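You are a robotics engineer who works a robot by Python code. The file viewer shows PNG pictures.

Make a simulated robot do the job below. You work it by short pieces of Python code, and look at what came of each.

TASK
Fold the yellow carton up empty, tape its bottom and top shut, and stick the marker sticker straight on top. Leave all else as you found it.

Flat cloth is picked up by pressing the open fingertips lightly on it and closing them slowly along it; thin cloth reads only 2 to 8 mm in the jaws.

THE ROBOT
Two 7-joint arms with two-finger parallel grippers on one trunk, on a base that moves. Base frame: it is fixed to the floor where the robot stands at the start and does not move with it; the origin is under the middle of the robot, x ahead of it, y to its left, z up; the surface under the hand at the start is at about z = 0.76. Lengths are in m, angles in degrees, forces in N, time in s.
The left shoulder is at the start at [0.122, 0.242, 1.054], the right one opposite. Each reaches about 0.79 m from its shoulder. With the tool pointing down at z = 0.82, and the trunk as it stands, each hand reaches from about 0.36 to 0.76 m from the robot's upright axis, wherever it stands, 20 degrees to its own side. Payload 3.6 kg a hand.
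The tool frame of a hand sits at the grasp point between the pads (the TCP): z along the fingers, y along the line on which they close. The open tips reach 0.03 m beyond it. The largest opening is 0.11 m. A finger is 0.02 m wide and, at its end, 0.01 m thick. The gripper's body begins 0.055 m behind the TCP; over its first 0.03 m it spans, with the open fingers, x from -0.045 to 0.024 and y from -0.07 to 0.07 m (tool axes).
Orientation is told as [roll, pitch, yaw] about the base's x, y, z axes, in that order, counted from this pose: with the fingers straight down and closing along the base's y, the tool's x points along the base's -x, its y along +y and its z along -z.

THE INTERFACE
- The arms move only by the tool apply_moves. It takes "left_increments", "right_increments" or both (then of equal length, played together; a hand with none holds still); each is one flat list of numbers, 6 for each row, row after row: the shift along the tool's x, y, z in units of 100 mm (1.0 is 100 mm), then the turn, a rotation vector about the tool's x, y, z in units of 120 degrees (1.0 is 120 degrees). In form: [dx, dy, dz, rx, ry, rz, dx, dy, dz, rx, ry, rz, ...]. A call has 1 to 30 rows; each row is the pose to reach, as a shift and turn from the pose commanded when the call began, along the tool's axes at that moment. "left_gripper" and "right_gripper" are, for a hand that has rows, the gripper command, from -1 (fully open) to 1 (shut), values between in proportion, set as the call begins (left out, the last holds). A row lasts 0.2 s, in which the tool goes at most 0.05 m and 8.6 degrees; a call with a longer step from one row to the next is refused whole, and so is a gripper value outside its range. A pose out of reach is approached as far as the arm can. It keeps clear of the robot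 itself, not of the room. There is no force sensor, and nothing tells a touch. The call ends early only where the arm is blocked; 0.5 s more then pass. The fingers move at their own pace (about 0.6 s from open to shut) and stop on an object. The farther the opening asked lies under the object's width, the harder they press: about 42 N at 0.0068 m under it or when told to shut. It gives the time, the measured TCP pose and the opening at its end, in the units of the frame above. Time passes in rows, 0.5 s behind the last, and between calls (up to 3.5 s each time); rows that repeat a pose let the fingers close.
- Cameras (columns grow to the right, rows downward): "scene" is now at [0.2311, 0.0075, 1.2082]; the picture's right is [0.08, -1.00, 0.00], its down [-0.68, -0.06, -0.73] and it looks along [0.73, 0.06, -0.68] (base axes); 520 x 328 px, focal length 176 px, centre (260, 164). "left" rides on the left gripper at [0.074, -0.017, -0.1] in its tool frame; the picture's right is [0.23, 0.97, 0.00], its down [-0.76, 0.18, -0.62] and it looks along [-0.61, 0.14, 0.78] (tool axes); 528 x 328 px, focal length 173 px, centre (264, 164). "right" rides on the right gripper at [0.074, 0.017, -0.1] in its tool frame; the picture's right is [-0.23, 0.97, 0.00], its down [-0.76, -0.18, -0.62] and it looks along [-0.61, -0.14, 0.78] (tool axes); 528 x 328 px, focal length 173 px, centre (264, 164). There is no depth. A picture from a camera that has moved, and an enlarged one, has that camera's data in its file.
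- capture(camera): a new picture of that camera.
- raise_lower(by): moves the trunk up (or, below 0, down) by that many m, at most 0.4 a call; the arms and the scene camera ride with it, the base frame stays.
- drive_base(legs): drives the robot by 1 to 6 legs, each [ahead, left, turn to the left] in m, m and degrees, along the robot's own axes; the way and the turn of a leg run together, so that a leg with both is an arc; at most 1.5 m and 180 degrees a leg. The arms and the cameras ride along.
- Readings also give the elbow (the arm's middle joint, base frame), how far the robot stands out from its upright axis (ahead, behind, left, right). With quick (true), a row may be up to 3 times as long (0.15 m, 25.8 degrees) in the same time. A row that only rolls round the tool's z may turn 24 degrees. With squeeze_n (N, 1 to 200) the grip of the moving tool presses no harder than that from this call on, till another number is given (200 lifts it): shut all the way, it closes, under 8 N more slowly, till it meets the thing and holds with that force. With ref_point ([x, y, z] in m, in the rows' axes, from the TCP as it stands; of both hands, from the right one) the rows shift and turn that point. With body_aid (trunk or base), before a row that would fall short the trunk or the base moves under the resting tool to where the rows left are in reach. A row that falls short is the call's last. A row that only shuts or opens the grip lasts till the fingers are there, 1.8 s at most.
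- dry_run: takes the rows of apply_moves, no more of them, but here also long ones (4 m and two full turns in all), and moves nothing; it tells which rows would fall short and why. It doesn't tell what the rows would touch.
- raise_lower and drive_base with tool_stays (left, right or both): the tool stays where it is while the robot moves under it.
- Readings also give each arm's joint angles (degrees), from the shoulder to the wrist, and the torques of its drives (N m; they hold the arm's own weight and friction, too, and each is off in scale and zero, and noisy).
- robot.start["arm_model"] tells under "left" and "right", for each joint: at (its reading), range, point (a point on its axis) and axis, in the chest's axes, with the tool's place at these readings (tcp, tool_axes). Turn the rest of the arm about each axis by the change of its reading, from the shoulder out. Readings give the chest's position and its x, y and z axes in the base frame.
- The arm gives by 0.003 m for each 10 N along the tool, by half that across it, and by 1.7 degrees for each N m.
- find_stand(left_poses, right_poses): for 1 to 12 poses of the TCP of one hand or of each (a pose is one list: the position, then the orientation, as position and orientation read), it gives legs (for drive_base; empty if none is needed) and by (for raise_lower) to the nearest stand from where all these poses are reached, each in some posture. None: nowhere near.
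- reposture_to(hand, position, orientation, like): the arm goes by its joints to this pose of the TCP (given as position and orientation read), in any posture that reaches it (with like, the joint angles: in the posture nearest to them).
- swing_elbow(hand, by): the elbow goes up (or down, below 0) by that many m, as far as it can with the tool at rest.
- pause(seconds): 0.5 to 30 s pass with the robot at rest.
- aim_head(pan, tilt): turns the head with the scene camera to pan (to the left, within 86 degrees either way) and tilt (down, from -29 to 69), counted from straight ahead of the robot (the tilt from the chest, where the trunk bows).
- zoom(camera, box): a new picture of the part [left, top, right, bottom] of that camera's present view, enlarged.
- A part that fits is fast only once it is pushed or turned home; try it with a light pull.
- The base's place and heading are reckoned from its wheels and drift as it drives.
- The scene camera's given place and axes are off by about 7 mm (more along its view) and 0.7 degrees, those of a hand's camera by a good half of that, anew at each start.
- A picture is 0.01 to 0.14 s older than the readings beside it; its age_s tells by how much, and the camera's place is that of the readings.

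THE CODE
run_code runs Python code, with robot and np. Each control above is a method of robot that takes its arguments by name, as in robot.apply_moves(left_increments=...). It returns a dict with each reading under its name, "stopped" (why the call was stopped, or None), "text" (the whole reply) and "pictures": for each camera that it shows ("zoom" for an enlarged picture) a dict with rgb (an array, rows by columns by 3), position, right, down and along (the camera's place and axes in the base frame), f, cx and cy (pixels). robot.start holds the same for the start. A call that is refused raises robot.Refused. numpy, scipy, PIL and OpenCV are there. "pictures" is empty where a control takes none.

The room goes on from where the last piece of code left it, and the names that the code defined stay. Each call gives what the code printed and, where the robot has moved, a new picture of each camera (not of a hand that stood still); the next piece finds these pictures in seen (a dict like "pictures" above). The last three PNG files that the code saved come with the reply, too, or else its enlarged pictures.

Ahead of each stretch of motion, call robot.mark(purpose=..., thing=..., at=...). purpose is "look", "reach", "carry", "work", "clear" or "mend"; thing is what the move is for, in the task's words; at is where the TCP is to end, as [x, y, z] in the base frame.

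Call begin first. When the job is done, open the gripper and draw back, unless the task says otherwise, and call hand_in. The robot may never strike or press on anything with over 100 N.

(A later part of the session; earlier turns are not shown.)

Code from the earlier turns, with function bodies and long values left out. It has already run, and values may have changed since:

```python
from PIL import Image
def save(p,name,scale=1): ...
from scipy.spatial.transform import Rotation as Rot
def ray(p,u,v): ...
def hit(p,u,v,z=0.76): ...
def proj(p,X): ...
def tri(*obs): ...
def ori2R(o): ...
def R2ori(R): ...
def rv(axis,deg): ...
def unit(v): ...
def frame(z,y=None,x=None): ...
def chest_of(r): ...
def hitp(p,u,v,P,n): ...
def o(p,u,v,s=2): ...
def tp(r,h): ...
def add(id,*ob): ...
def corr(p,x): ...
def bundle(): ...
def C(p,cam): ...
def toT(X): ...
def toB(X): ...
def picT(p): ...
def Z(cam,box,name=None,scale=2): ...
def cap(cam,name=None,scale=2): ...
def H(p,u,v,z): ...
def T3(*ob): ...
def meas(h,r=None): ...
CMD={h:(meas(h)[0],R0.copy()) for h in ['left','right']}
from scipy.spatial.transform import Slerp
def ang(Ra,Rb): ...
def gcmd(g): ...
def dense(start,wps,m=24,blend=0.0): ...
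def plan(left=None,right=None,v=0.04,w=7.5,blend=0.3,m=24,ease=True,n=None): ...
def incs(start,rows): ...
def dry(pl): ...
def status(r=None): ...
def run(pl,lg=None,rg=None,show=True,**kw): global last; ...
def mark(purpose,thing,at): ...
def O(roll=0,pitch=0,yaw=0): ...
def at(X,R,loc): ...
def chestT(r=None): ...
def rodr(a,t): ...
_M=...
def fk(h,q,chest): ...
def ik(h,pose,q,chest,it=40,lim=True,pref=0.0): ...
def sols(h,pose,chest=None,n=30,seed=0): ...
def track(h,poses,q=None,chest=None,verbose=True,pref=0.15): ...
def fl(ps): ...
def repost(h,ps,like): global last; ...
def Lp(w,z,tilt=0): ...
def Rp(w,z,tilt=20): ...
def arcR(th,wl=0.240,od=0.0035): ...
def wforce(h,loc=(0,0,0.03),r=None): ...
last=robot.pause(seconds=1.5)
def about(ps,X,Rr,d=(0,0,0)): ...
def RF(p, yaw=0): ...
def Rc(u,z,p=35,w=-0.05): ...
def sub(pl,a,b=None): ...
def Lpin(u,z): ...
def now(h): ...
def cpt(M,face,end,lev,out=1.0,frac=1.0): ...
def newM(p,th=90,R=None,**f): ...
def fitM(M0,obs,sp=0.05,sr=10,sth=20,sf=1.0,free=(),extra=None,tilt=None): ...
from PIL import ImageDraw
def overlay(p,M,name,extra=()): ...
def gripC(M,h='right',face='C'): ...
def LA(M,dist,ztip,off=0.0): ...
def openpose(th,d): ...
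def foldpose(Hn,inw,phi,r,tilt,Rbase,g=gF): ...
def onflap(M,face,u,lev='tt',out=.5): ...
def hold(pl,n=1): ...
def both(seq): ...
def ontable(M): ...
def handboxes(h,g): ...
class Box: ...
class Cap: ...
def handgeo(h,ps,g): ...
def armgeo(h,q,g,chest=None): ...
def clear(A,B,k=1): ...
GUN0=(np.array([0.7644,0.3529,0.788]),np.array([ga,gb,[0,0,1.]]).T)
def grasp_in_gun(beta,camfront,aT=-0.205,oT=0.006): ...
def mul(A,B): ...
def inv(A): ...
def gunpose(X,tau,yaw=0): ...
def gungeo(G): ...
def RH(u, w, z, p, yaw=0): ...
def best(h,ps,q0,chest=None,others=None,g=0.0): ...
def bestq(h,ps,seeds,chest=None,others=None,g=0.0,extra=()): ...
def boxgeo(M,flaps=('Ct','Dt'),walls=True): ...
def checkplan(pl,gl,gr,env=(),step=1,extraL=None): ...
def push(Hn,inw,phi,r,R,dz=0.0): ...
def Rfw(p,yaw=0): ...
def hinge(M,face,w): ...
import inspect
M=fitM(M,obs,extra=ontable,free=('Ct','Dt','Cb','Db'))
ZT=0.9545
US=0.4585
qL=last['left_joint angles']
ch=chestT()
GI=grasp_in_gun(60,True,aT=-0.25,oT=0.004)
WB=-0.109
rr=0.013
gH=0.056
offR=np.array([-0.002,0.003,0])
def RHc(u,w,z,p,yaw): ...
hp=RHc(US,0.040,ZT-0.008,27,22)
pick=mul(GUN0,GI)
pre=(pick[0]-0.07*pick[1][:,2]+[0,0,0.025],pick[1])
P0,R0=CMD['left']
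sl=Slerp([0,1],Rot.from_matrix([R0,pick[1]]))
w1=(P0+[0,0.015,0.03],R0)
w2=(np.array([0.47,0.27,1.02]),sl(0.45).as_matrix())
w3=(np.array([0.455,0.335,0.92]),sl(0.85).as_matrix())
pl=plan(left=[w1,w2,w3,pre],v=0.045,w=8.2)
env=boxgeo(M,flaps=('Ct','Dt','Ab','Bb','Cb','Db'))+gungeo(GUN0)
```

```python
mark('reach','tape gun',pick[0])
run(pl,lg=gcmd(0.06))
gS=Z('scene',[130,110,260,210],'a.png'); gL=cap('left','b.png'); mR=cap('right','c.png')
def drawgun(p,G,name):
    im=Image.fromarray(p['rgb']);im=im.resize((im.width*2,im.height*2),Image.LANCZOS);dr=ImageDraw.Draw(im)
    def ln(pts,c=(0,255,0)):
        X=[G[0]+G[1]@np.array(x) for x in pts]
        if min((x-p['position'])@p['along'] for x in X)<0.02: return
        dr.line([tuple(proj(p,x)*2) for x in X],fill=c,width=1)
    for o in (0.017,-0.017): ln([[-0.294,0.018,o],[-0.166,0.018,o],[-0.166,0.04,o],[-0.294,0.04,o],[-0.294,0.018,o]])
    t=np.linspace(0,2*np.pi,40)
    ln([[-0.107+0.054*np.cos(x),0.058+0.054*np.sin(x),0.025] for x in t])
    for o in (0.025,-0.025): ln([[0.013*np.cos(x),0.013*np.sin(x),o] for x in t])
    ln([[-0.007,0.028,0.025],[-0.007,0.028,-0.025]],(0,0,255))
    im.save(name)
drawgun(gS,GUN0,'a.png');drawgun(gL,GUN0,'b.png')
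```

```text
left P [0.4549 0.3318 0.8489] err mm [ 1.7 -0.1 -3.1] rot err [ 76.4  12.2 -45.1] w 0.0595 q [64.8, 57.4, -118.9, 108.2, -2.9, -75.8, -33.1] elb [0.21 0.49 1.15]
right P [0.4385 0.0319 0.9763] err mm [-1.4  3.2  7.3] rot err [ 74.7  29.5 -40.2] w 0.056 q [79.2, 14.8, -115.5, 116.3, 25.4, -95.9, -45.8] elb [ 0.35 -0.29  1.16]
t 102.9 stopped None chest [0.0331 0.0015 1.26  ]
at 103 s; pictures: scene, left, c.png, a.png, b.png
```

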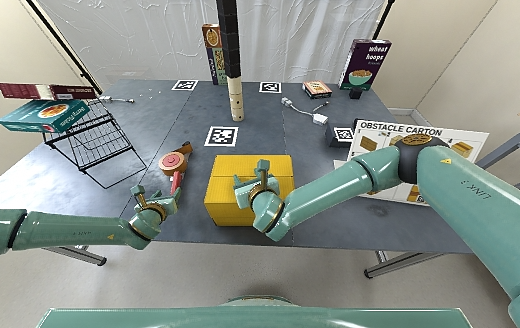

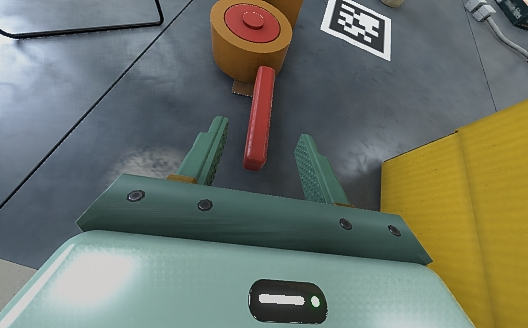

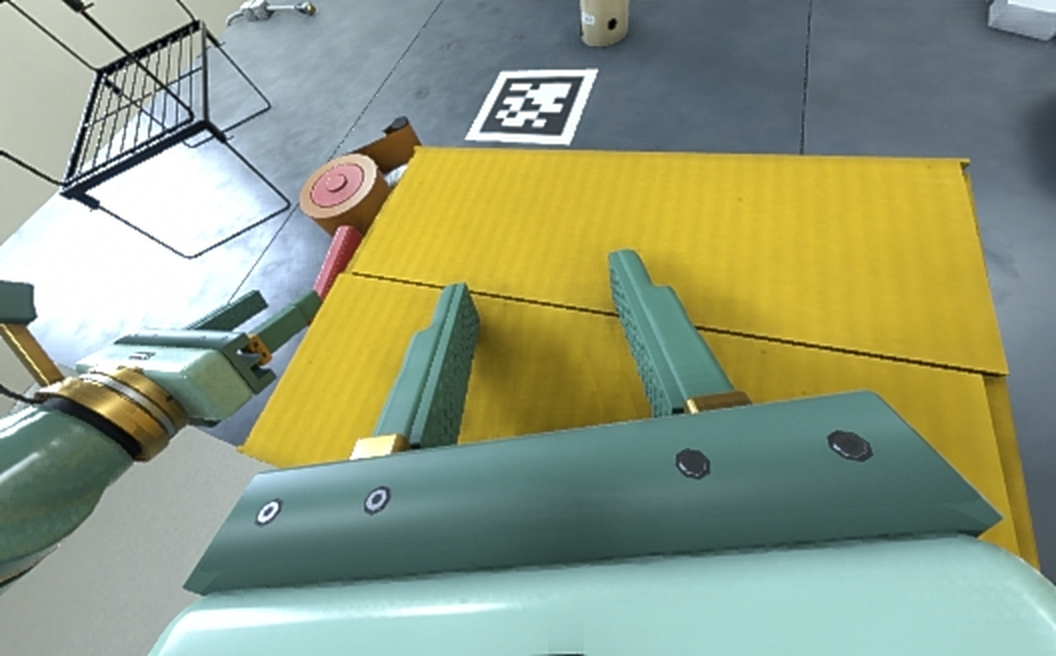

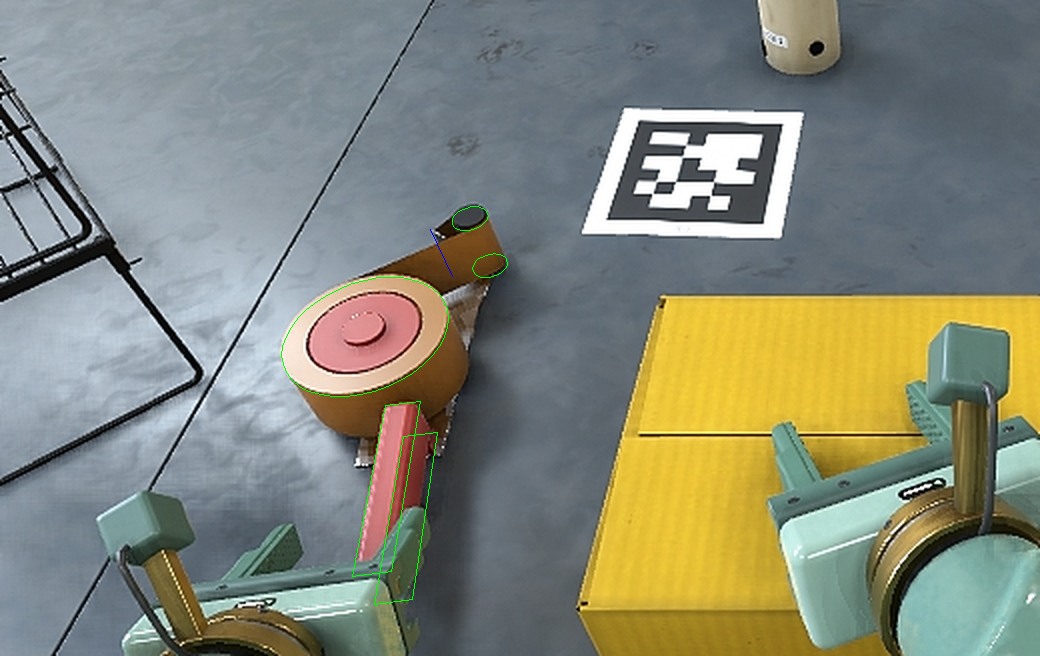

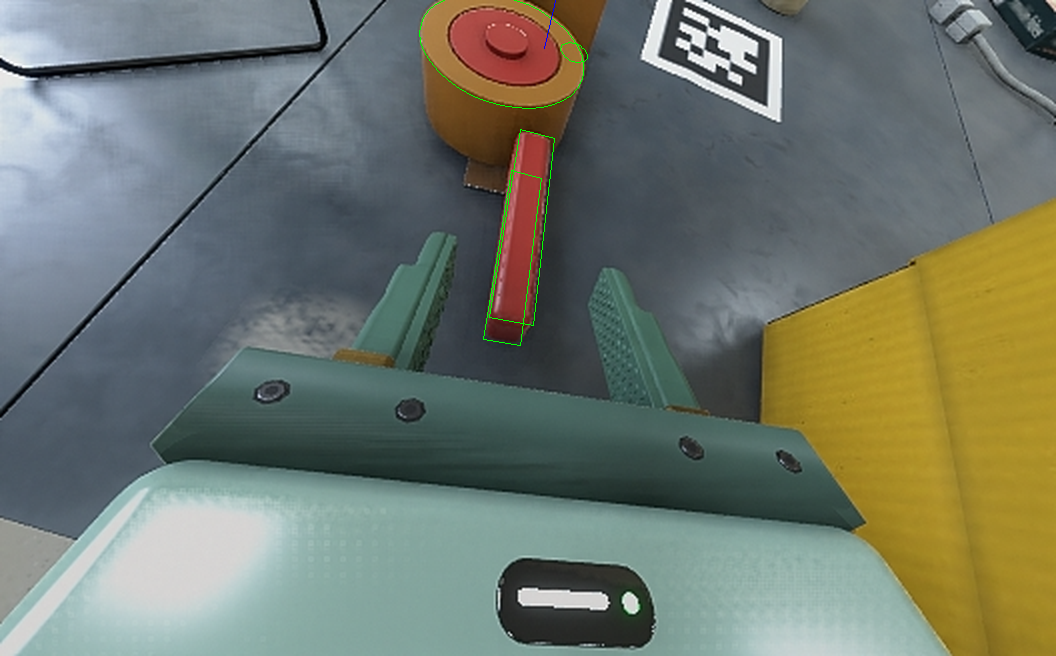

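```python
R0=np.diag([-1.,1,-1]); status()
src={n:inspect.getsource(f) for n,f in list(globals().items()) if inspect.isfunction(f) and f.__module__==toT.__module__}
used=set()
for n,f in list(globals().items()):
    if inspect.isfunction(f) and f.__module__==toT.__module__:
        def names(c):
            s=set(c.co_names)
            for k in c.co_consts:
                if inspect.iscode(k): s|=names(k)
            return s
        used|={x for x in names(f.__code__) if x in globals() and not inspect.isfunction(globals()[x]) and not inspect.ismodule(globals()[x])}
print(sorted(used))
```

```text
left P [0.4549 0.3318 0.8489] err mm [ 1.7 -0.1 -3.1] rot err [-0.6  0.  -0.1] w 0.0595 q [64.8, 57.4, -118.9, 108.2, -2.9, -75.8, -33.1] elb [0.21 0.49 1.15]
right P [0.4385 0.0319 0.9763] err mm [-1.4  3.2  7.3] rot err [ 0.2 -0.8  0.1] w 0.056 q [79.2, 14.8, -115.5, 116.3, 25.4, -95.9, -45.8] elb [ 0.35 -0.29  1.16]
t 102.9 stopped None chest [0.0331 0.0015 1.26  ]
['Box', 'CAL', 'CMD', 'Cap', 'FL', 'FN', 'HA', 'HB', 'HS', 'KN', 'L0', 'Lh', 'MOUNT', 'OBS', 'ORG', 'R0', 'R0_', 'RB', 'RT', 'Rot', 'Slerp', 'T', 'Tk', 'UC', 'Wd', 'Wh', 'Xh', '_M', 'gC', 'gR', 'last', 'offR', 'pts', 'robot', 'th0', 'x']
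at 103 s; pictures: none, as the robot has not moved
```

```python
pk=(pick[0]+[-0.001,0.0005,0.002],pick[1])
pl=plan(left=[(pk[0]-0.03*pk[1][:,2]+[0,0,0.005],pk[1]),pk],v=0.03)
run(pl,show=False)
run({'left':[pk]},lg=1.0)
gS=Z('scene',[130,110,260,210],'a.png'); gL=cap('left','b.png')
drawgun(gS,GUN0,'a.png');drawgun(gL,GUN0,'b.png')
print(last['left_joint torques'])
```

```text
left P [0.5149 0.3392 0.7918] err mm [ 3.  -2.9 -2.2] rot err [-0.6  0.  -0.4] w 0.0218 q [63.1, 45.9, -119.6, 85.3, -7.1, -63.3, -28.7] elb [0.24 0.45 1.12]
right P [0.4385 0.0318 0.9763] err mm [-1.4  3.1  7.3] rot err [ 0.2 -0.7  0.1] w 0.056 q [79.3, 14.8, -115.4, 116.4, 25.5, -96.0, -45.8] elb [ 0.35 -0.29  1.16]
t 105.0 stopped None chest [ 0.0338 -0.0002  1.2607]
[11.63, 3.57, 5.57, 0.67, -0.15, -0.68, 0.04]
at 105 s; pictures: scene, left, a.png, b.png
```

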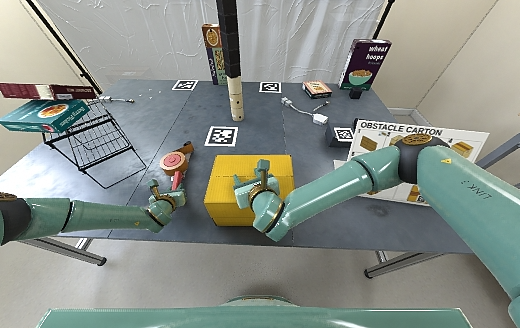

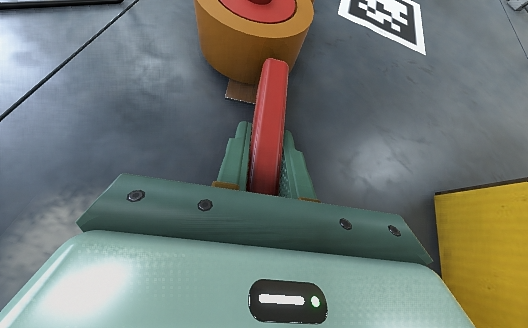

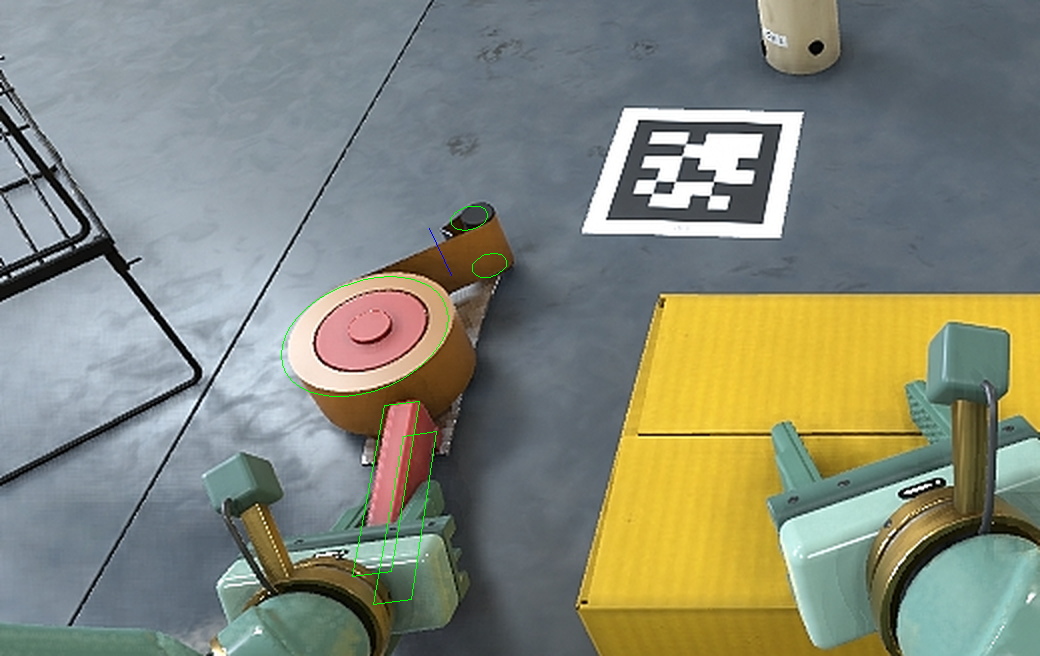

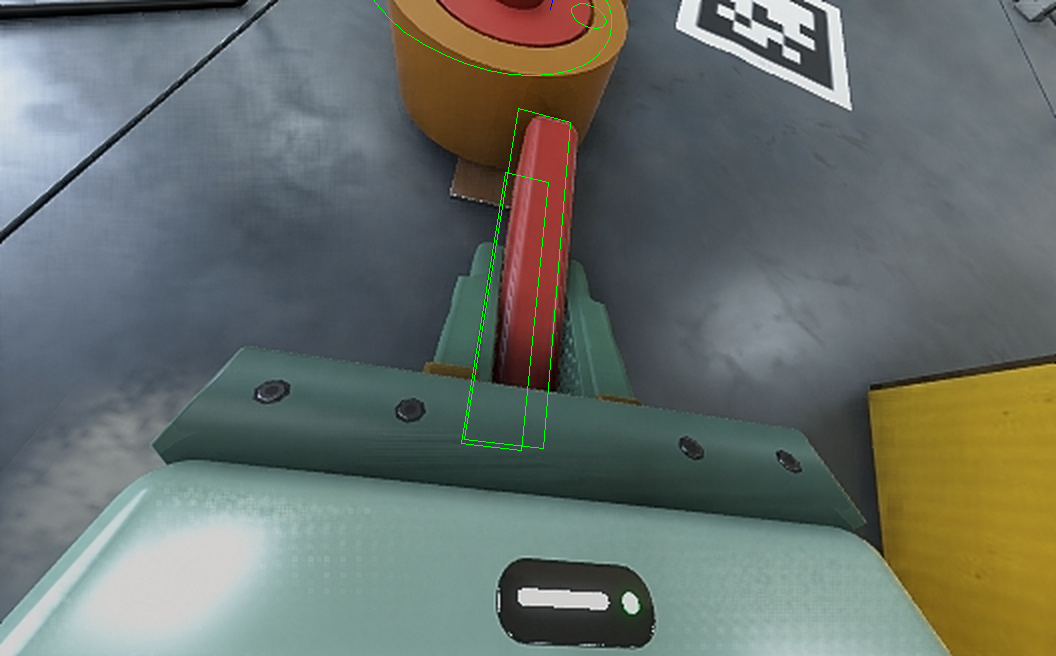

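```python
GI=grasp_in_gun(60,True,aT=-0.2485,oT=0.004)
def gun_of(ps): return mul(ps,inv(GI))
def HG(X,tau,yaw=0): return mul(gunpose(X,tau,yaw),GI)
def rollpose(P,pitch,roll,yaw=0):
    a=np.radians(pitch); R=rv([0,0,1],yaw)@frame([np.cos(a),0,-np.sin(a)],x=[0,0,1]); return (np.array(P,float),R@rv([0,0,1],roll))
Pk,Rk=CMD['left']
preS=HG((US,WB-rr-0.025,ZT-0.035),92)
wp=[(Pk+[0,0,0.04],Rk),rollpose((0.50,0.325,0.98),48,15,7),rollpose((0.47,0.22,1.15),50,65,4),rollpose((0.45,0.03,1.22),52,115,0),rollpose((0.45,-0.14,1.215),57,160,0),preS]
pl=plan(left=wp,v=0.045,w=8.2)
def armcheck(pl,h,g,others,extra=None,q=None,pref=0.0):
    q=np.array(last[h+'_joint angles'] if q is None else q,float); ch=chestT(); worst={}
    rg=_M[h][5]
    for i,ps in enumerate(pl[h]):
        q,e,a,pts=ik(h,ps,q,ch,it=10,pref=pref)
        A=armgeo(h,q,g,ch)+(extra(ps) if extra else [])
        for nm,B in others.items():
            c=clear(A,B)[0]
            if nm not in worst or c[0]<worst[nm][0][0]: worst[nm]=(c,i)
        if i%4==3 or i==len(pl[h])-1: print(i,np.round(q).astype(int),'e %.3f'%e,'elb',np.round(pts[3],2),'wr',np.round(pts[5],2))
    print(worst); return q
env=boxgeo(M,flaps=('Ct','Dt','Ab','Bb','Cb','Db'))
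qS=armcheck(pl,'left',0.022,{'box':env,'right':armgeo('right',last['right_joint angles'],gH)},extra=lambda ps:gungeo(gun_of(ps)),pref=0.1)
print(np.round([gun_of(p_)[0] for p_ in pl['left'][::3]],3))
dry(pl)
```

```text
3 [ 74  66 -99 116  36 -66 -87] e 0.000 elb [0.19 0.51 1.2 ] wr [0.37 0.31 1.08]
7 [  87   63  -89  130   70  -91 -119] e 0.000 elb [0.22 0.51 1.24] wr [0.36 0.26 1.22]
11 [ 102   49  -87  131   94 -109 -135] e 0.000 elb [0.28 0.46 1.29] wr [0.34 0.18 1.31]
15 [ 110   27  -86  121  107 -117 -152] e 0.000 elb [0.33 0.36 1.34] wr [0.34 0.07 1.35]
19 [ 100    3  -74  102  114 -137 -172] e 0.000 elb [0.36 0.23 1.3 ] wr [ 0.34 -0.05  1.37]
23 [  79  -23  -54   74  104 -164 -172] e 0.028 elb [0.33 0.1  1.2 ] wr [ 0.38 -0.14  1.35]
25 [  85  -23  -65   68   92 -143 -172] e 0.034 elb [0.33 0.1  1.22] wr [ 0.38 -0.17  1.32]
{'box': ((0.003, 'g.nose', 'Ct'), 20), 'right': ((0.006, 'l.cam', 'r.elbow'), 25)}
[[ 0.762  0.353  0.815]
 [ 0.741  0.302  0.88 ]
 [ 0.701  0.21   0.94 ]
 [ 0.652  0.125  0.985]
 [ 0.598  0.038  0.999]
 [ 0.545 -0.04   0.999]
 [ 0.5   -0.1    0.986]
 [ 0.47  -0.143  0.967]
 [ 0.458 -0.148  0.927]]
DRY 26 left hand would fall short: row 22, 23, 24, 25, 26 (row 22: joint 6, 7 at its end (1 is at the shoulder); short by 0.02 m and 6.0 degrees; another posture of the arm reaches the last pose; with body_aid the robot looks for a place from which the rows are in reach)
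at 105 s; pictures: scene
```

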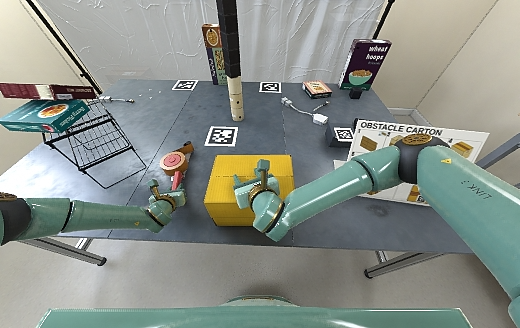

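```python
mid1=HG((0.545,0.06,1.02),55,0)
mid2=HG((0.52,-0.10,1.0),76,0)
wp=[(Pk+[0,0,0.04],Rk),rollpose((0.50,0.32,0.98),42,-20,0),rollpose((0.50,0.28,1.12),45,-85,-20),mid1,mid2,HG((0.47,WB-rr-0.028,0.97),88),preS]
pl=plan(left=wp,v=0.045,w=8.2)
qS=armcheck(pl,'left',0.022,{'box':env,'right':armgeo('right',last['right_joint angles'],gH)},extra=lambda ps:gungeo(gun_of(ps)),pref=0.1)
print(np.round([gun_of(p_)[0] for p_ in pl['left'][::3]],3))
dry(pl)
```

```text
3 [ 67  67 -94 117  26 -60 -61] e 0.000 elb [0.18 0.52 1.19] wr [0.36 0.32 1.07]
7 [ 72  72 -78 124  62 -65 -54] e 0.000 elb [0.17 0.53 1.22] wr [0.37 0.32 1.19]
11 [ 77  70 -69 123  82 -72 -30] e 0.000 elb [0.18 0.52 1.23] wr [0.38 0.32 1.26]
15 [ 83  64 -67 118  95 -80   1] e 0.000 elb [0.21 0.51 1.24] wr [0.4 0.3 1.3]
19 [ 88  59 -67 113 105 -84  31] e 0.000 elb [0.24 0.49 1.25] wr [0.42 0.29 1.33]
23 [ 92  55 -67 108 110 -83  61] e 0.000 elb [0.26 0.48 1.26] wr [0.44 0.28 1.36]
27 [101  38 -73 105 106 -87 102] e 0.000 elb [0.31 0.41 1.29] wr [0.44 0.17 1.39]
31 [113   4 -85  85 109 -99 117] e 0.000 elb [0.35 0.23 1.36] wr [ 0.41 -0.05  1.4 ]
35 [ 111  -22  -93   66  111 -108  123] e 0.000 elb [0.32 0.1  1.33] wr [ 0.36 -0.19  1.33]
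{'box': ((-0.001, 'g.nose', 'Ct'), 22), 'right': ((0.008, 'l.cam', 'r.fore'), 35)}
[[ 0.762  0.353  0.814]
 [ 0.749  0.34   0.906]
 [ 0.735  0.34   0.955]
 [ 0.718  0.337  0.98 ]
 [ 0.689  0.33   0.973]
 [ 0.65   0.308  0.955]
 [ 0.607  0.263  0.946]
 [ 0.571  0.2    0.954]
 [ 0.548  0.118  0.982]
 [ 0.536  0.002  1.009]
 [ 0.521 -0.081  0.999]
 [ 0.475 -0.144  0.971]]
DRY 36 left hand would fall short: row 22, 23, 24, 25, 26, 27, 28 (row 22: joint 3, 7 at its end (1 is at the shoulder); short by 0.003 m and 61.0 degrees; another posture of the arm reaches the last pose; with body_aid the robot looks for a place from which the rows are in reach)
at 105 s; pictures: scene
```

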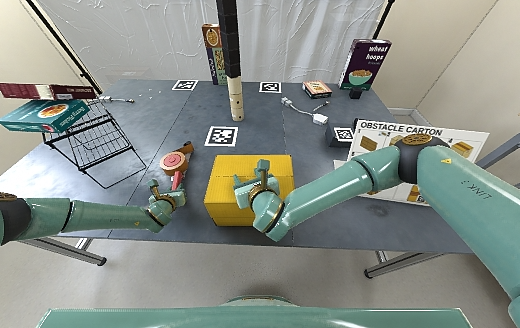

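```python
def incs(base,rows):
    Pb,Rb=base; out=[]; prev=np.zeros(3)
    for P,R in rows:
        r=Rot.from_matrix(Rb.T@R).as_rotvec(); n=np.linalg.norm(r)
        if n>1e-6:
            alt=r*(n-2*np.pi)/n
            if np.linalg.norm(alt-prev)<np.linalg.norm(r-prev): r=alt
        prev=r; out+=[float(x) for x in Rb.T@(P-Pb)/0.1]+[float(x) for x in np.degrees(r)/120]
    return out
preS=HG((US,WB-rr-0.018,ZT-0.03),90)
mid1=HG((0.545,0.08,1.03),52,0)
mid2=HG((0.52,-0.09,1.005),74,0)
wp=[(Pk+[0,0,0.04],Rk),rollpose((0.50,0.32,1.0),38,-20,0),rollpose((0.50,0.28,1.17),42,-85,-20),mid1,mid2,HG((0.47,WB-rr-0.022,0.975),86),preS]
pl=plan(left=wp,v=0.045,w=8.2)
qS=armcheck(pl,'left',0.022,{'box':env,'right':armgeo('right',last['right_joint angles'],gH)},extra=lambda ps:gungeo(gun_of(ps)),pref=0.1)
print(np.round([gun_of(p_)[0] for p_ in pl['left'][::3]],3))
dry(pl)
```

```text
3 [ 64  67 -94 117  19 -61 -58] e 0.000 elb [0.18 0.52 1.18] wr [0.35 0.32 1.06]
7 [ 74  74 -77 127  60 -66 -55] e 0.000 elb [0.16 0.53 1.22] wr [0.36 0.32 1.21]
11 [ 81  71 -68 124  85 -73 -34] e 0.000 elb [0.18 0.53 1.24] wr [0.37 0.32 1.29]
15 [ 86  66 -66 119  98 -81  -4] e 0.000 elb [0.2  0.52 1.25] wr [0.39 0.31 1.33]
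19 [ 90  62 -66 112 107 -84  24] e 0.000 elb [0.22 0.5  1.26] wr [0.42 0.31 1.35]
23 [ 92  59 -66 107 113 -82  51] e 0.000 elb [0.24 0.49 1.26] wr [0.44 0.31 1.37]
27 [ 97  49 -69 106 110 -82  91] e 0.000 elb [0.28 0.46 1.28] wr [0.44 0.24 1.38]
31 [110  16 -82  94 107 -95 114] e 0.000 elb [0.35 0.3  1.34] wr [0.42 0.03 1.41]
35 [ 114  -16  -92   73  113 -105  123] e 0.000 elb [0.33 0.13 1.35] wr [ 0.36 -0.16  1.36]
36 [ 113  -18  -93   73  112 -105  124] e 0.000 elb [0.33 0.12 1.34] wr [ 0.36 -0.17  1.34]
{'box': ((0.015, 'g.nose', 'Ct'), 33), 'right': ((0.019, 'l.cam', 'r.fore'), 36)}
[[ 0.762  0.353  0.814]
 [ 0.752  0.341  0.923]
 [ 0.741  0.34   0.995]
 [ 0.726  0.336  1.032]
 [ 0.701  0.334  1.026]
 [ 0.663  0.319  1.   ]
 [ 0.62   0.284  0.977]
 [ 0.581  0.228  0.972]
 [ 0.553  0.156  0.989]
 [ 0.539  0.044  1.02 ]
 [ 0.527 -0.045  1.008]
 [ 0.494 -0.118  0.988]
 [ 0.458 -0.14   0.924]]
DRY 37 every row is in reach
at 105 s; pictures: scene
```

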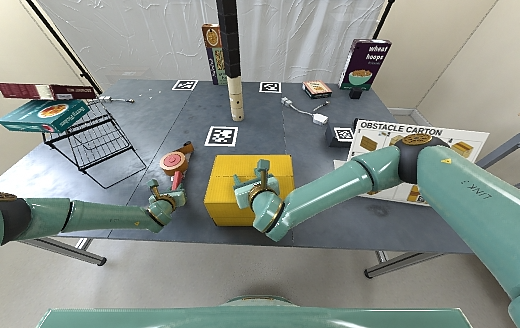

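```python
mark('carry','tape gun (to the right end of the carton)',preS[0])
plc=pl
run(sub(plc,0,14))
G=gun_of(meas('left'))
gS=Z('scene',[110,60,290,190],'a.png'); gL=cap('left','b.png')
drawgun(gS,G,'a.png');drawgun(gL,G,'b.png')
print(last['left_joint torques'])
```

```text
left P [0.5073 0.2709 1.177 ] err mm [ 0.8  1.  -0.4] rot err [-0.6  0.5 -0.2] w 0.0217 q [114.7, 69.7, -101.8, 121.2, 92.3, -63.7, -20.1] elb [0.18 0.53 1.3 ]
right P [0.4388 0.032  0.9763] err mm [-1.2  3.4  7.3] rot err [ 0.2 -0.8 -0. ] w 0.056 q [79.2, 14.8, -115.5, 116.2, 25.3, -95.9, -45.8] elb [ 0.35 -0.29  1.16]
t 108.2 stopped None chest [0.0347 0.0039 1.2605]
[13.47, -2.84, 12.6, -0.84, -0.97, 0.46, -0.17]
at 108 s; pictures: scene, left, a.png, b.png
```

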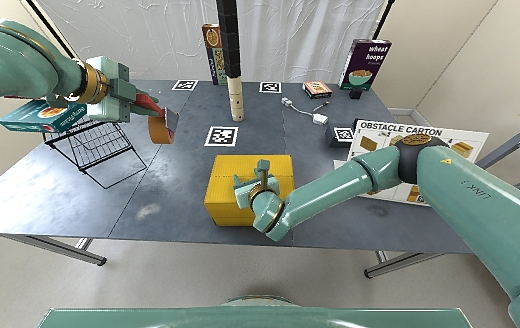

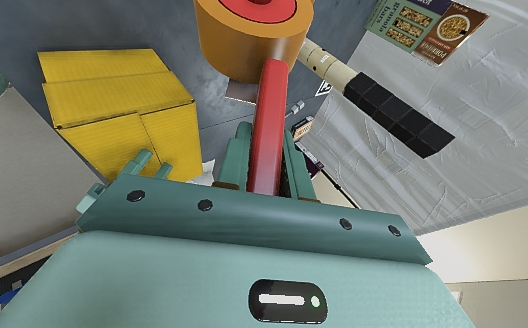

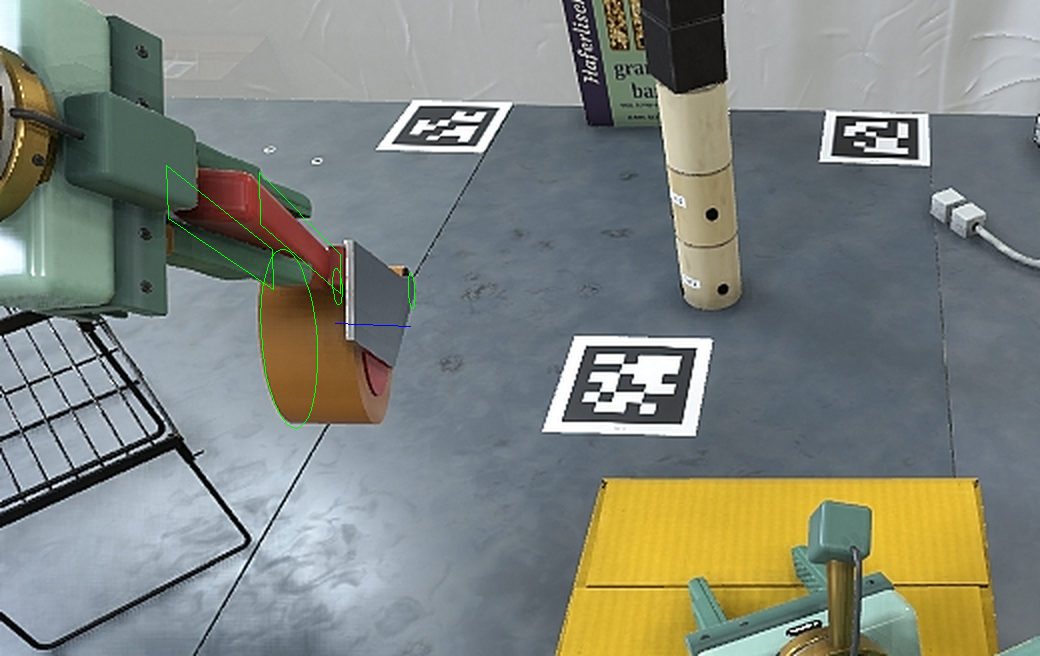

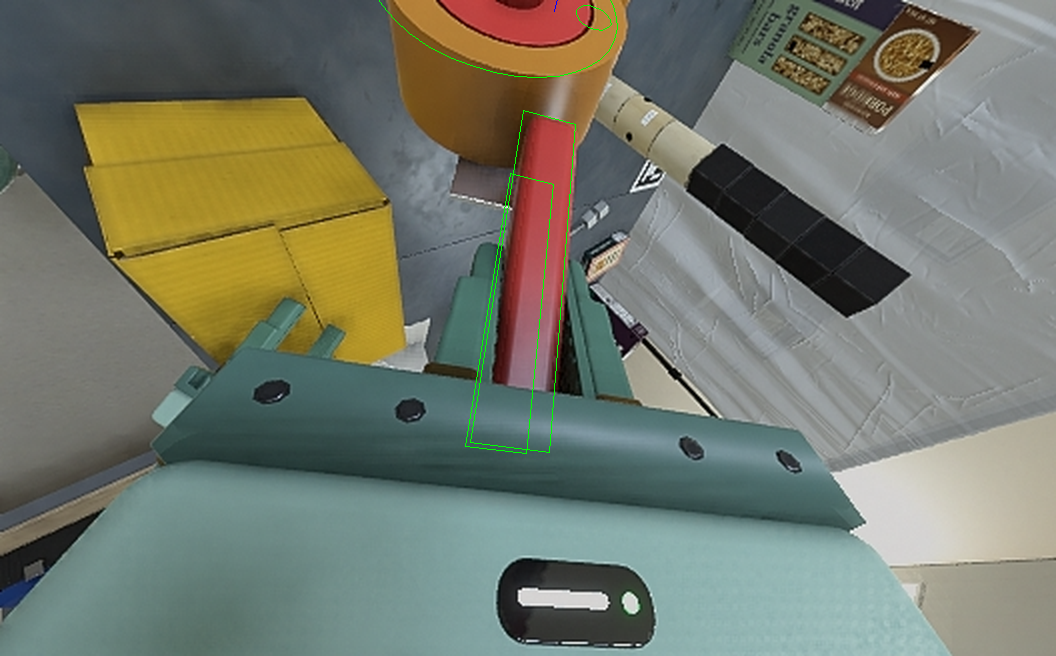

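```python
last=robot.swing_elbow(hand='right',by=-0.06); status()
wp=[HG((0.62,0.285,1.0),0,0)]
m0=Slerp([0,1],Rot.from_matrix([CMD['left'][1],mid1[1]]))(0.55).as_matrix()
wp=[(np.array([0.515,0.265,1.225]),m0),HG((0.545,0.08,1.03),52,0),HG((0.515,-0.095,1.01),74,0),HG((0.47,WB-rr-0.024,0.982),86),preS]
pl=plan(left=wp,v=0.045,w=8.2)
qS=armcheck(pl,'left',0.022,{'box':env,'right':armgeo('right',last['right_joint angles'],gH)},extra=lambda ps:gungeo(gun_of(ps)),pref=0.0)
print(np.round([gun_of(p_)[0] for p_ in pl['left'][::2]],3))
r=dry(pl)
```

```text
left P [0.5073 0.2709 1.1768] err mm [ 0.8  1.  -0.6] rot err [-0.8  0.4 -0.2] w 0.0217 q [114.6, 69.8, -101.8, 121.2, 92.3, -63.4, -20.2] elb [0.18 0.53 1.3 ]
right P [0.4384 0.0322 0.9764] err mm [-1.5  3.5  7.4] rot err [ 0.1 -0.7  0.1] w 0.056 q [66.6, 18.9, -102.8, 116.2, 19.7, -94.1, -60.4] elb [ 0.32 -0.31  1.11]
t 109.0 stopped None chest [0.0347 0.0038 1.2609]
3 [ 118   67 -101  117  104  -68    3] e 0.000 elb [0.19 0.52 1.31] wr [0.4  0.32 1.34]
7 [ 121   65 -102  110  117  -68   26] e 0.000 elb [0.2  0.52 1.32] wr [0.42 0.33 1.37]
11 [ 122   61 -103  106  122  -62   52] e 0.000 elb [0.21 0.5  1.33] wr [0.44 0.32 1.37]
15 [ 129   40 -109  106  113  -58   92] e 0.000 elb [0.27 0.43 1.39] wr [0.43 0.19 1.39]
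19 [ 134    4 -109   88  121  -70  107] e 0.000 elb [0.3  0.24 1.45] wr [ 0.41 -0.03  1.41]
23 [ 132  -23 -114   72  128  -79  113] e 0.000 elb [0.28 0.1  1.41] wr [ 0.36 -0.17  1.34]
{'box': ((0.015, 'g.nose', 'Bw'), 23), 'right': ((0.038, 'g.nose', 'r.f1'), 15)}
[[ 0.682  0.332  1.013]
 [ 0.651  0.325  0.995]
 [ 0.619  0.308  0.983]
 [ 0.589  0.279  0.979]
 [ 0.565  0.237  0.981]
 [ 0.55   0.183  0.991]
 [ 0.543  0.125  1.009]
 [ 0.538  0.04   1.022]
 [ 0.528 -0.02   1.015]
 [ 0.517 -0.076  1.009]
 [ 0.491 -0.123  0.993]
 [ 0.462 -0.142  0.943]]
DRY 24 every row is in reach
at 109 s; pictures: scene
```

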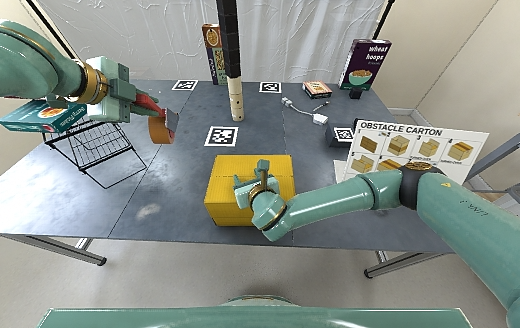

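```python
run(pl)
G=gun_of(meas('left')); print(G[0])
gS=Z('scene',[220,130,350,230],'a.png'); gL=cap('left','b.png'); gR=cap('right','c.png')
drawgun(gS,G,'a.png');drawgun(gL,G,'b.png');drawgun(gR,G,'c.png')
print(last['left_joint torques'])
```

```text
left P [ 0.456  -0.1664  1.1763] err mm [1.5 2.6 3.3] rot err [-0.3 -0.2  0. ] w 0.0217 q [129.6, -20.7, -111.1, 72.9, 124.6, -82.2, 114.6] elb [0.29 0.11 1.41]
right P [0.4387 0.0316 0.9763] err mm [-1.3  2.9  7.3] rot err [ 0.2 -0.7  0.1] w 0.056 q [66.6, 18.9, -102.8, 116.2, 19.6, -94.0, -60.4] elb [ 0.32 -0.31  1.11]
t 114.2 stopped None chest [0.0347 0.0033 1.2608]
[ 0.4609 -0.1389  0.9276]
[14.94, 8.52, 7.5, -4.12, -0.94, -0.23, 0.04]
at 114 s; pictures: scene, left, a.png, b.png, c.png
```

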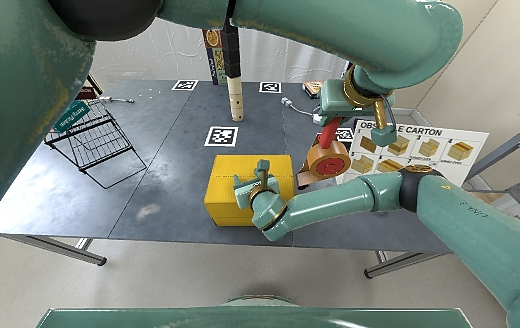

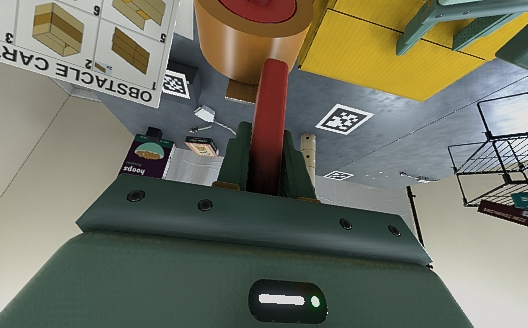

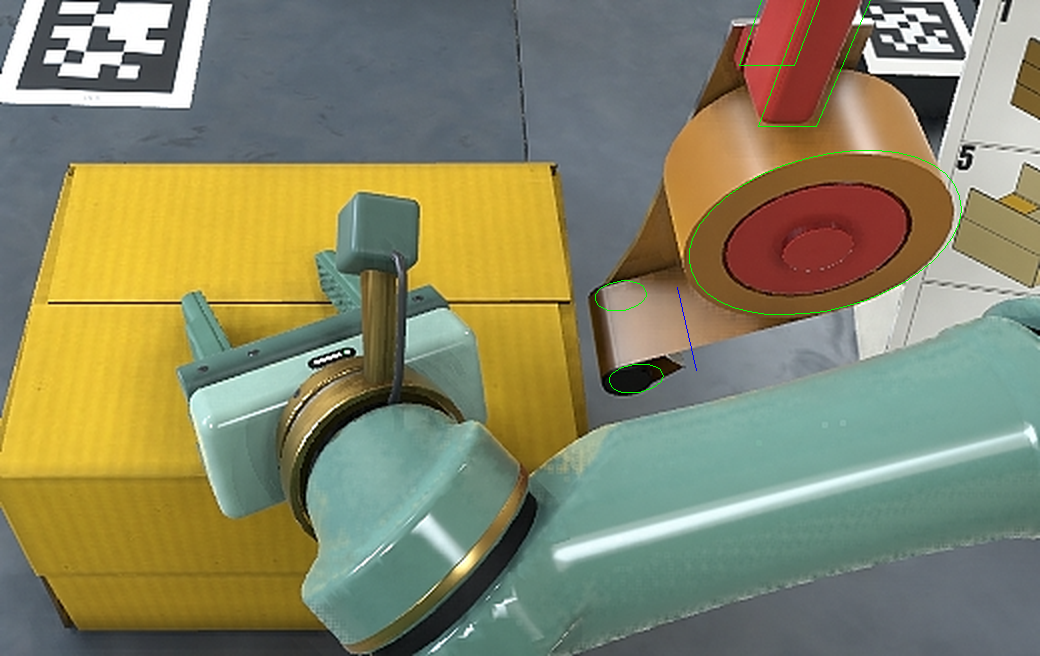

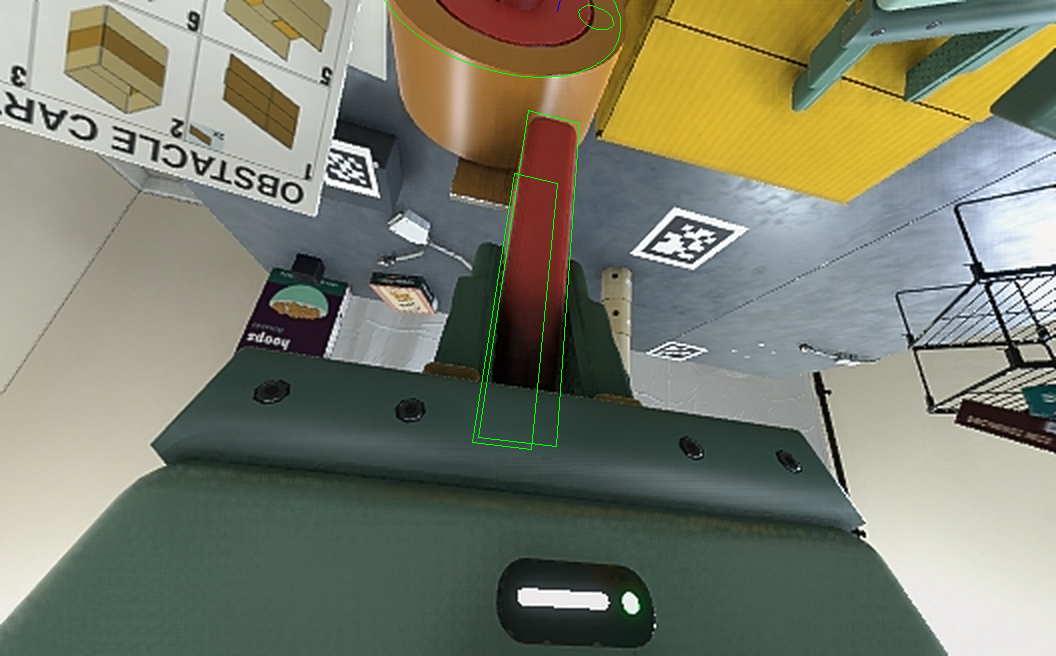

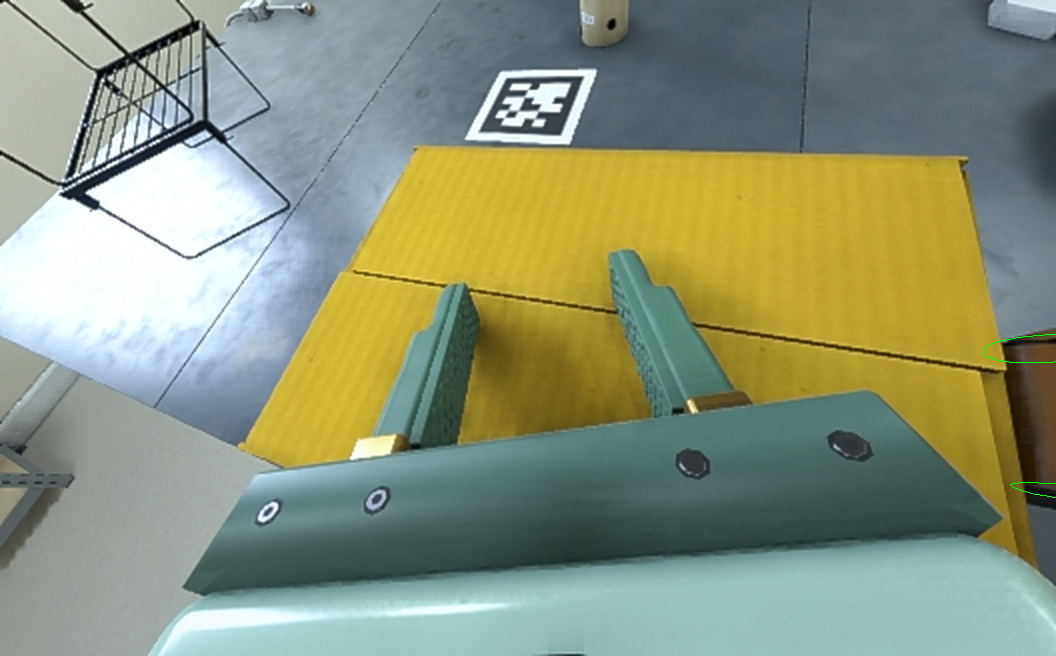

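```python
z1=Z('scene',[280,158,330,190],'a.png')
for nm,p_,pts_ in (('S',gS,[(49,301),(569,301),(557,163),(70,165),(0,477)]),('R',gR,[(352,271),(1003,371),(983,373),(968,159),(415,147)])):
    print(nm,[H(p_,u_,v_,ZT) for u_,v_ in pts_])
print('L',[H(gL,u_,v_,ZT) for u_,v_ in [(655,16),(597,133),(845,203)]])
print(T3((gS,569,301),(gR,1003,371),(gL,655,16)),T3((gS,557,163),(gR,968,159),(gL,597,133)))
print('roller near face',H(gS,632,381,0.9276), 'at u=', [gS['position']+ (H(gS,632,381,0.9)-gS['position'])*t for t in [(G[0][0]-0.025-gS['position'][0])/(H(gS,632,381,0.9)[0]-gS['position'][0])]])
```

```text
S [array([0.463 , 0.1466, 0.9545]), array([ 0.463 , -0.1056,  0.9545]), array([ 0.5548, -0.1102,  0.9545]), array([0.5532, 0.1508, 0.9545]), array([0.3688, 0.1517, 0.9545])]
R [array([0.461 , 0.1445, 0.9545]), array([ 0.4613, -0.1042,  0.9545]), array([ 0.4596, -0.0993,  0.9545]), array([ 0.5503, -0.1081,  0.9545]), array([0.5504, 0.1472, 0.9545])]
L [array([ 0.4631, -0.1074,  0.9545]), array([ 0.5509, -0.1113,  0.9545]), array([0.5542, 0.1474, 0.9545])]
(array([ 0.4637, -0.1064,  0.9522]), [0.0009, 0.0011, 0.0005]) (array([ 0.554 , -0.1104,  0.9524]), [0.002, 0.0008, 0.0012])
roller near face [ 0.4345 -0.1367  0.9276] at u= [array([ 0.4359, -0.1373,  0.9255])]
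at 114 s; pictures: a.png
```

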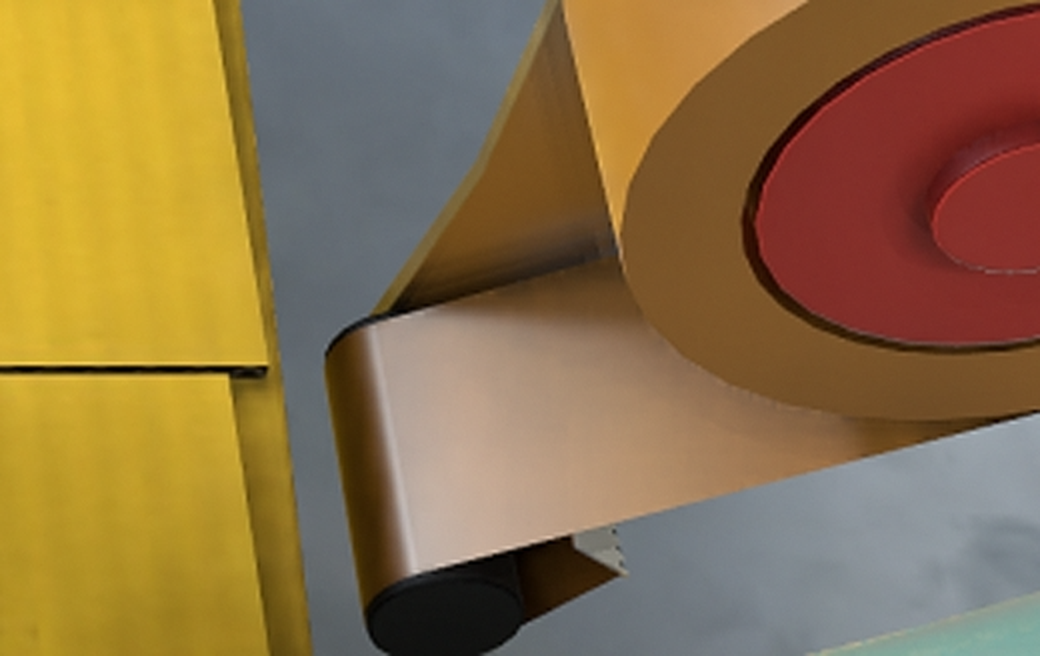

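```python
US=0.4625; WB=-0.1095; WA=0.1555; ZT=0.9535; rr=0.013
GI=(GI[0]+[0,0.002,0],GI[1])
def tapepose(w,z,tau,n,N,Tn=2.0,u=None,yaw=0,bias=(0.002,0.001,0.001)):
    """w,z: wanted roller centre; n: surface normal (w,z); N: press; Tn: drag"""
    u=US if u is None else u
    n=np.array([0,n[0],n[1]],float); n/=max(np.linalg.norm(n),1e-9); t=np.array([0,n[2],-n[1]])
    F=N*n-Tn*t; X,Rg=gunpose((u,w,z),tau,yaw); a,b=Rg[:,0],Rg[:,1]
    return mul((X-0.00035*(F@a)*a-0.0022*(F@b)*b-np.array(bias),Rg),GI)
s2=np.sqrt(.5)
wpA=[tapepose(WB-rr-0.003,ZT-0.045,90,(-1,0),0,0),tapepose(WB-rr,ZT-0.045,90,(-1,0),4.5,0)]
plA=plan(left=wpA,v=0.012,w=5,blend=0.1)
wpB=[tapepose(WB-rr,ZT-0.004,89,(-1,0),4.5),tapepose(WB+0.001-rr*s2,ZT-0.002+rr*s2,86,(-1,1),6),tapepose(WB+0.005,ZT+rr,82,(0,1),9),tapepose(WB+0.03,ZT+rr,76,(0,1),10)]
mark('work','tape gun (tape the bottom of the carton)',wpB[-1][0])
run(plA)
print(gun_of(meas('left'))[0],last['left_joint torques'])
z1=Z('scene',[270,150,340,200],'a.png')
plB=plan(left=wpB,v=0.012,w=3,blend=0.2)
armcheck(plB,'left',0.022,{'right':armgeo('right',last['right_joint angles'],gH)},extra=lambda ps:gungeo(gun_of(ps)))
```

```text
left P [ 0.4578 -0.1452  1.1584] err mm [ 1.3 -0.6  2.4] rot err [-2.4 -0.1 -0.2] w 0.0218 q [129.1, -15.9, -112.5, 81.1, 119.3, -76.9, 117.6] elb [0.3  0.13 1.41]
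right P [0.4385 0.0312 0.9763] err mm [-1.4  2.5  7.3] rot err [ 0.2 -0.7  0.1] w 0.056 q [66.6, 18.9, -102.8, 116.3, 19.6, -94.0, -60.4] elb [ 0.32 -0.31  1.11]
t 115.2 stopped None chest [0.0341 0.0021 1.2605]
[ 0.4624 -0.1247  0.9088] [16.09, 6.73, 4.98, -3.14, -0.65, -1.72, -0.28]
3 [ 132  -15 -110   79  125  -82  115] e 0.000 elb [0.29 0.14 1.43] wr [ 0.36 -0.14  1.36]
7 [ 134   -3 -109   93  119  -75  118] e 0.000 elb [0.3  0.2  1.45] wr [ 0.36 -0.07  1.37]
11 [ 134    9 -110  105  111  -69  120] e 0.000 elb [0.3  0.26 1.45] wr [ 0.36 -0.01  1.37]
12 [ 134   10 -110  106  110  -68  120] e 0.000 elb [0.3  0.27 1.45] wr [ 0.36 -0.    1.37]
{'right': ((0.01, 'g.nose', 'r.body'), 12)}
at 115 s; pictures: scene, left, a.png
```

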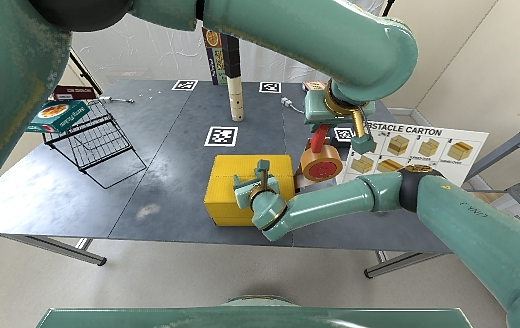

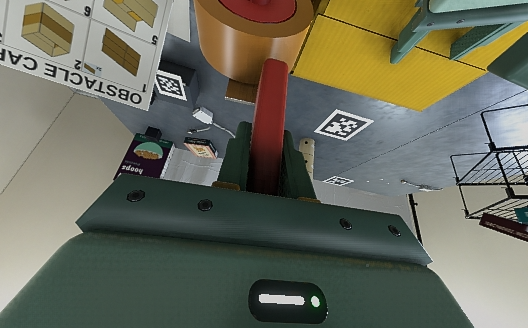

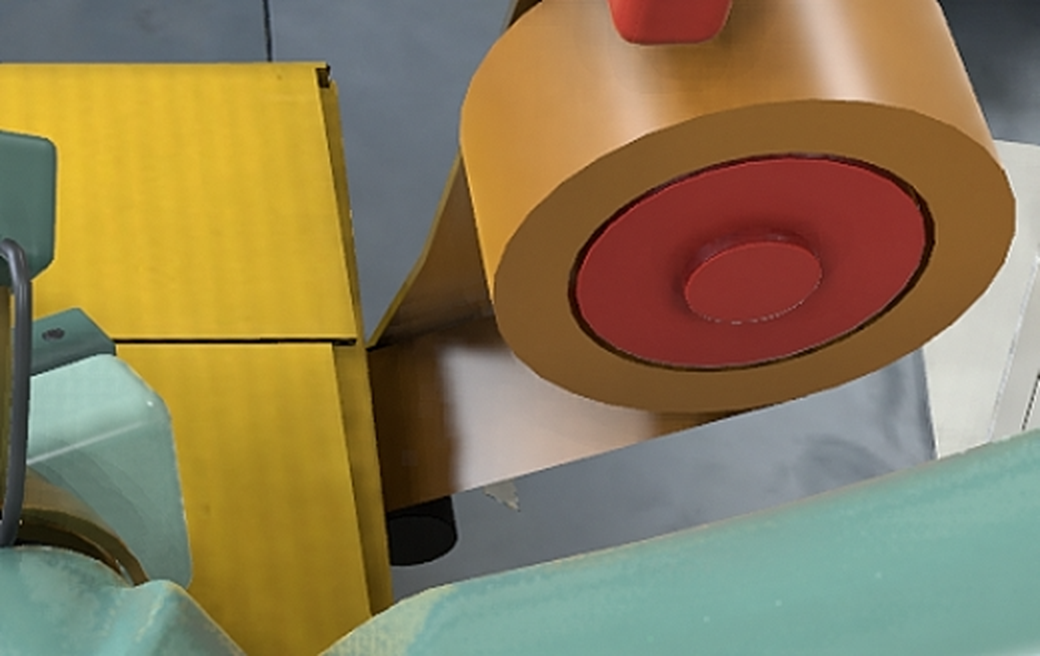

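```python
run(plB)
print(gun_of(meas('left'))[0],last['left_joint torques'])
z1=Z('scene',[250,140,340,205],'a.png'); gR=cap('right','b.png')
```

```text
left P [ 0.4563 -0.0399  1.2139] err mm [-0.2  2.1  5.2] rot err [-1.1 -0.3 -0.1] w 0.0217 q [133.5, 11.4, -109.2, 106.4, 109.8, -68.0, 120.2] elb [0.31 0.28 1.45]
right P [0.4381 0.0318 0.9763] err mm [-1.8  3.1  7.3] rot err [ 0.2 -0.7  0.1] w 0.056 q [66.6, 19.0, -102.8, 116.2, 19.6, -94.0, -60.4] elb [ 0.32 -0.31  1.11]
t 118.2 stopped None chest [0.0322 0.0012 1.2605]
[ 0.4618 -0.0748  0.966 ] [12.7, 1.61, 5.93, -2.2, 0.02, -0.32, -0.04]
at 118 s; pictures: scene, left, a.png, b.png
```

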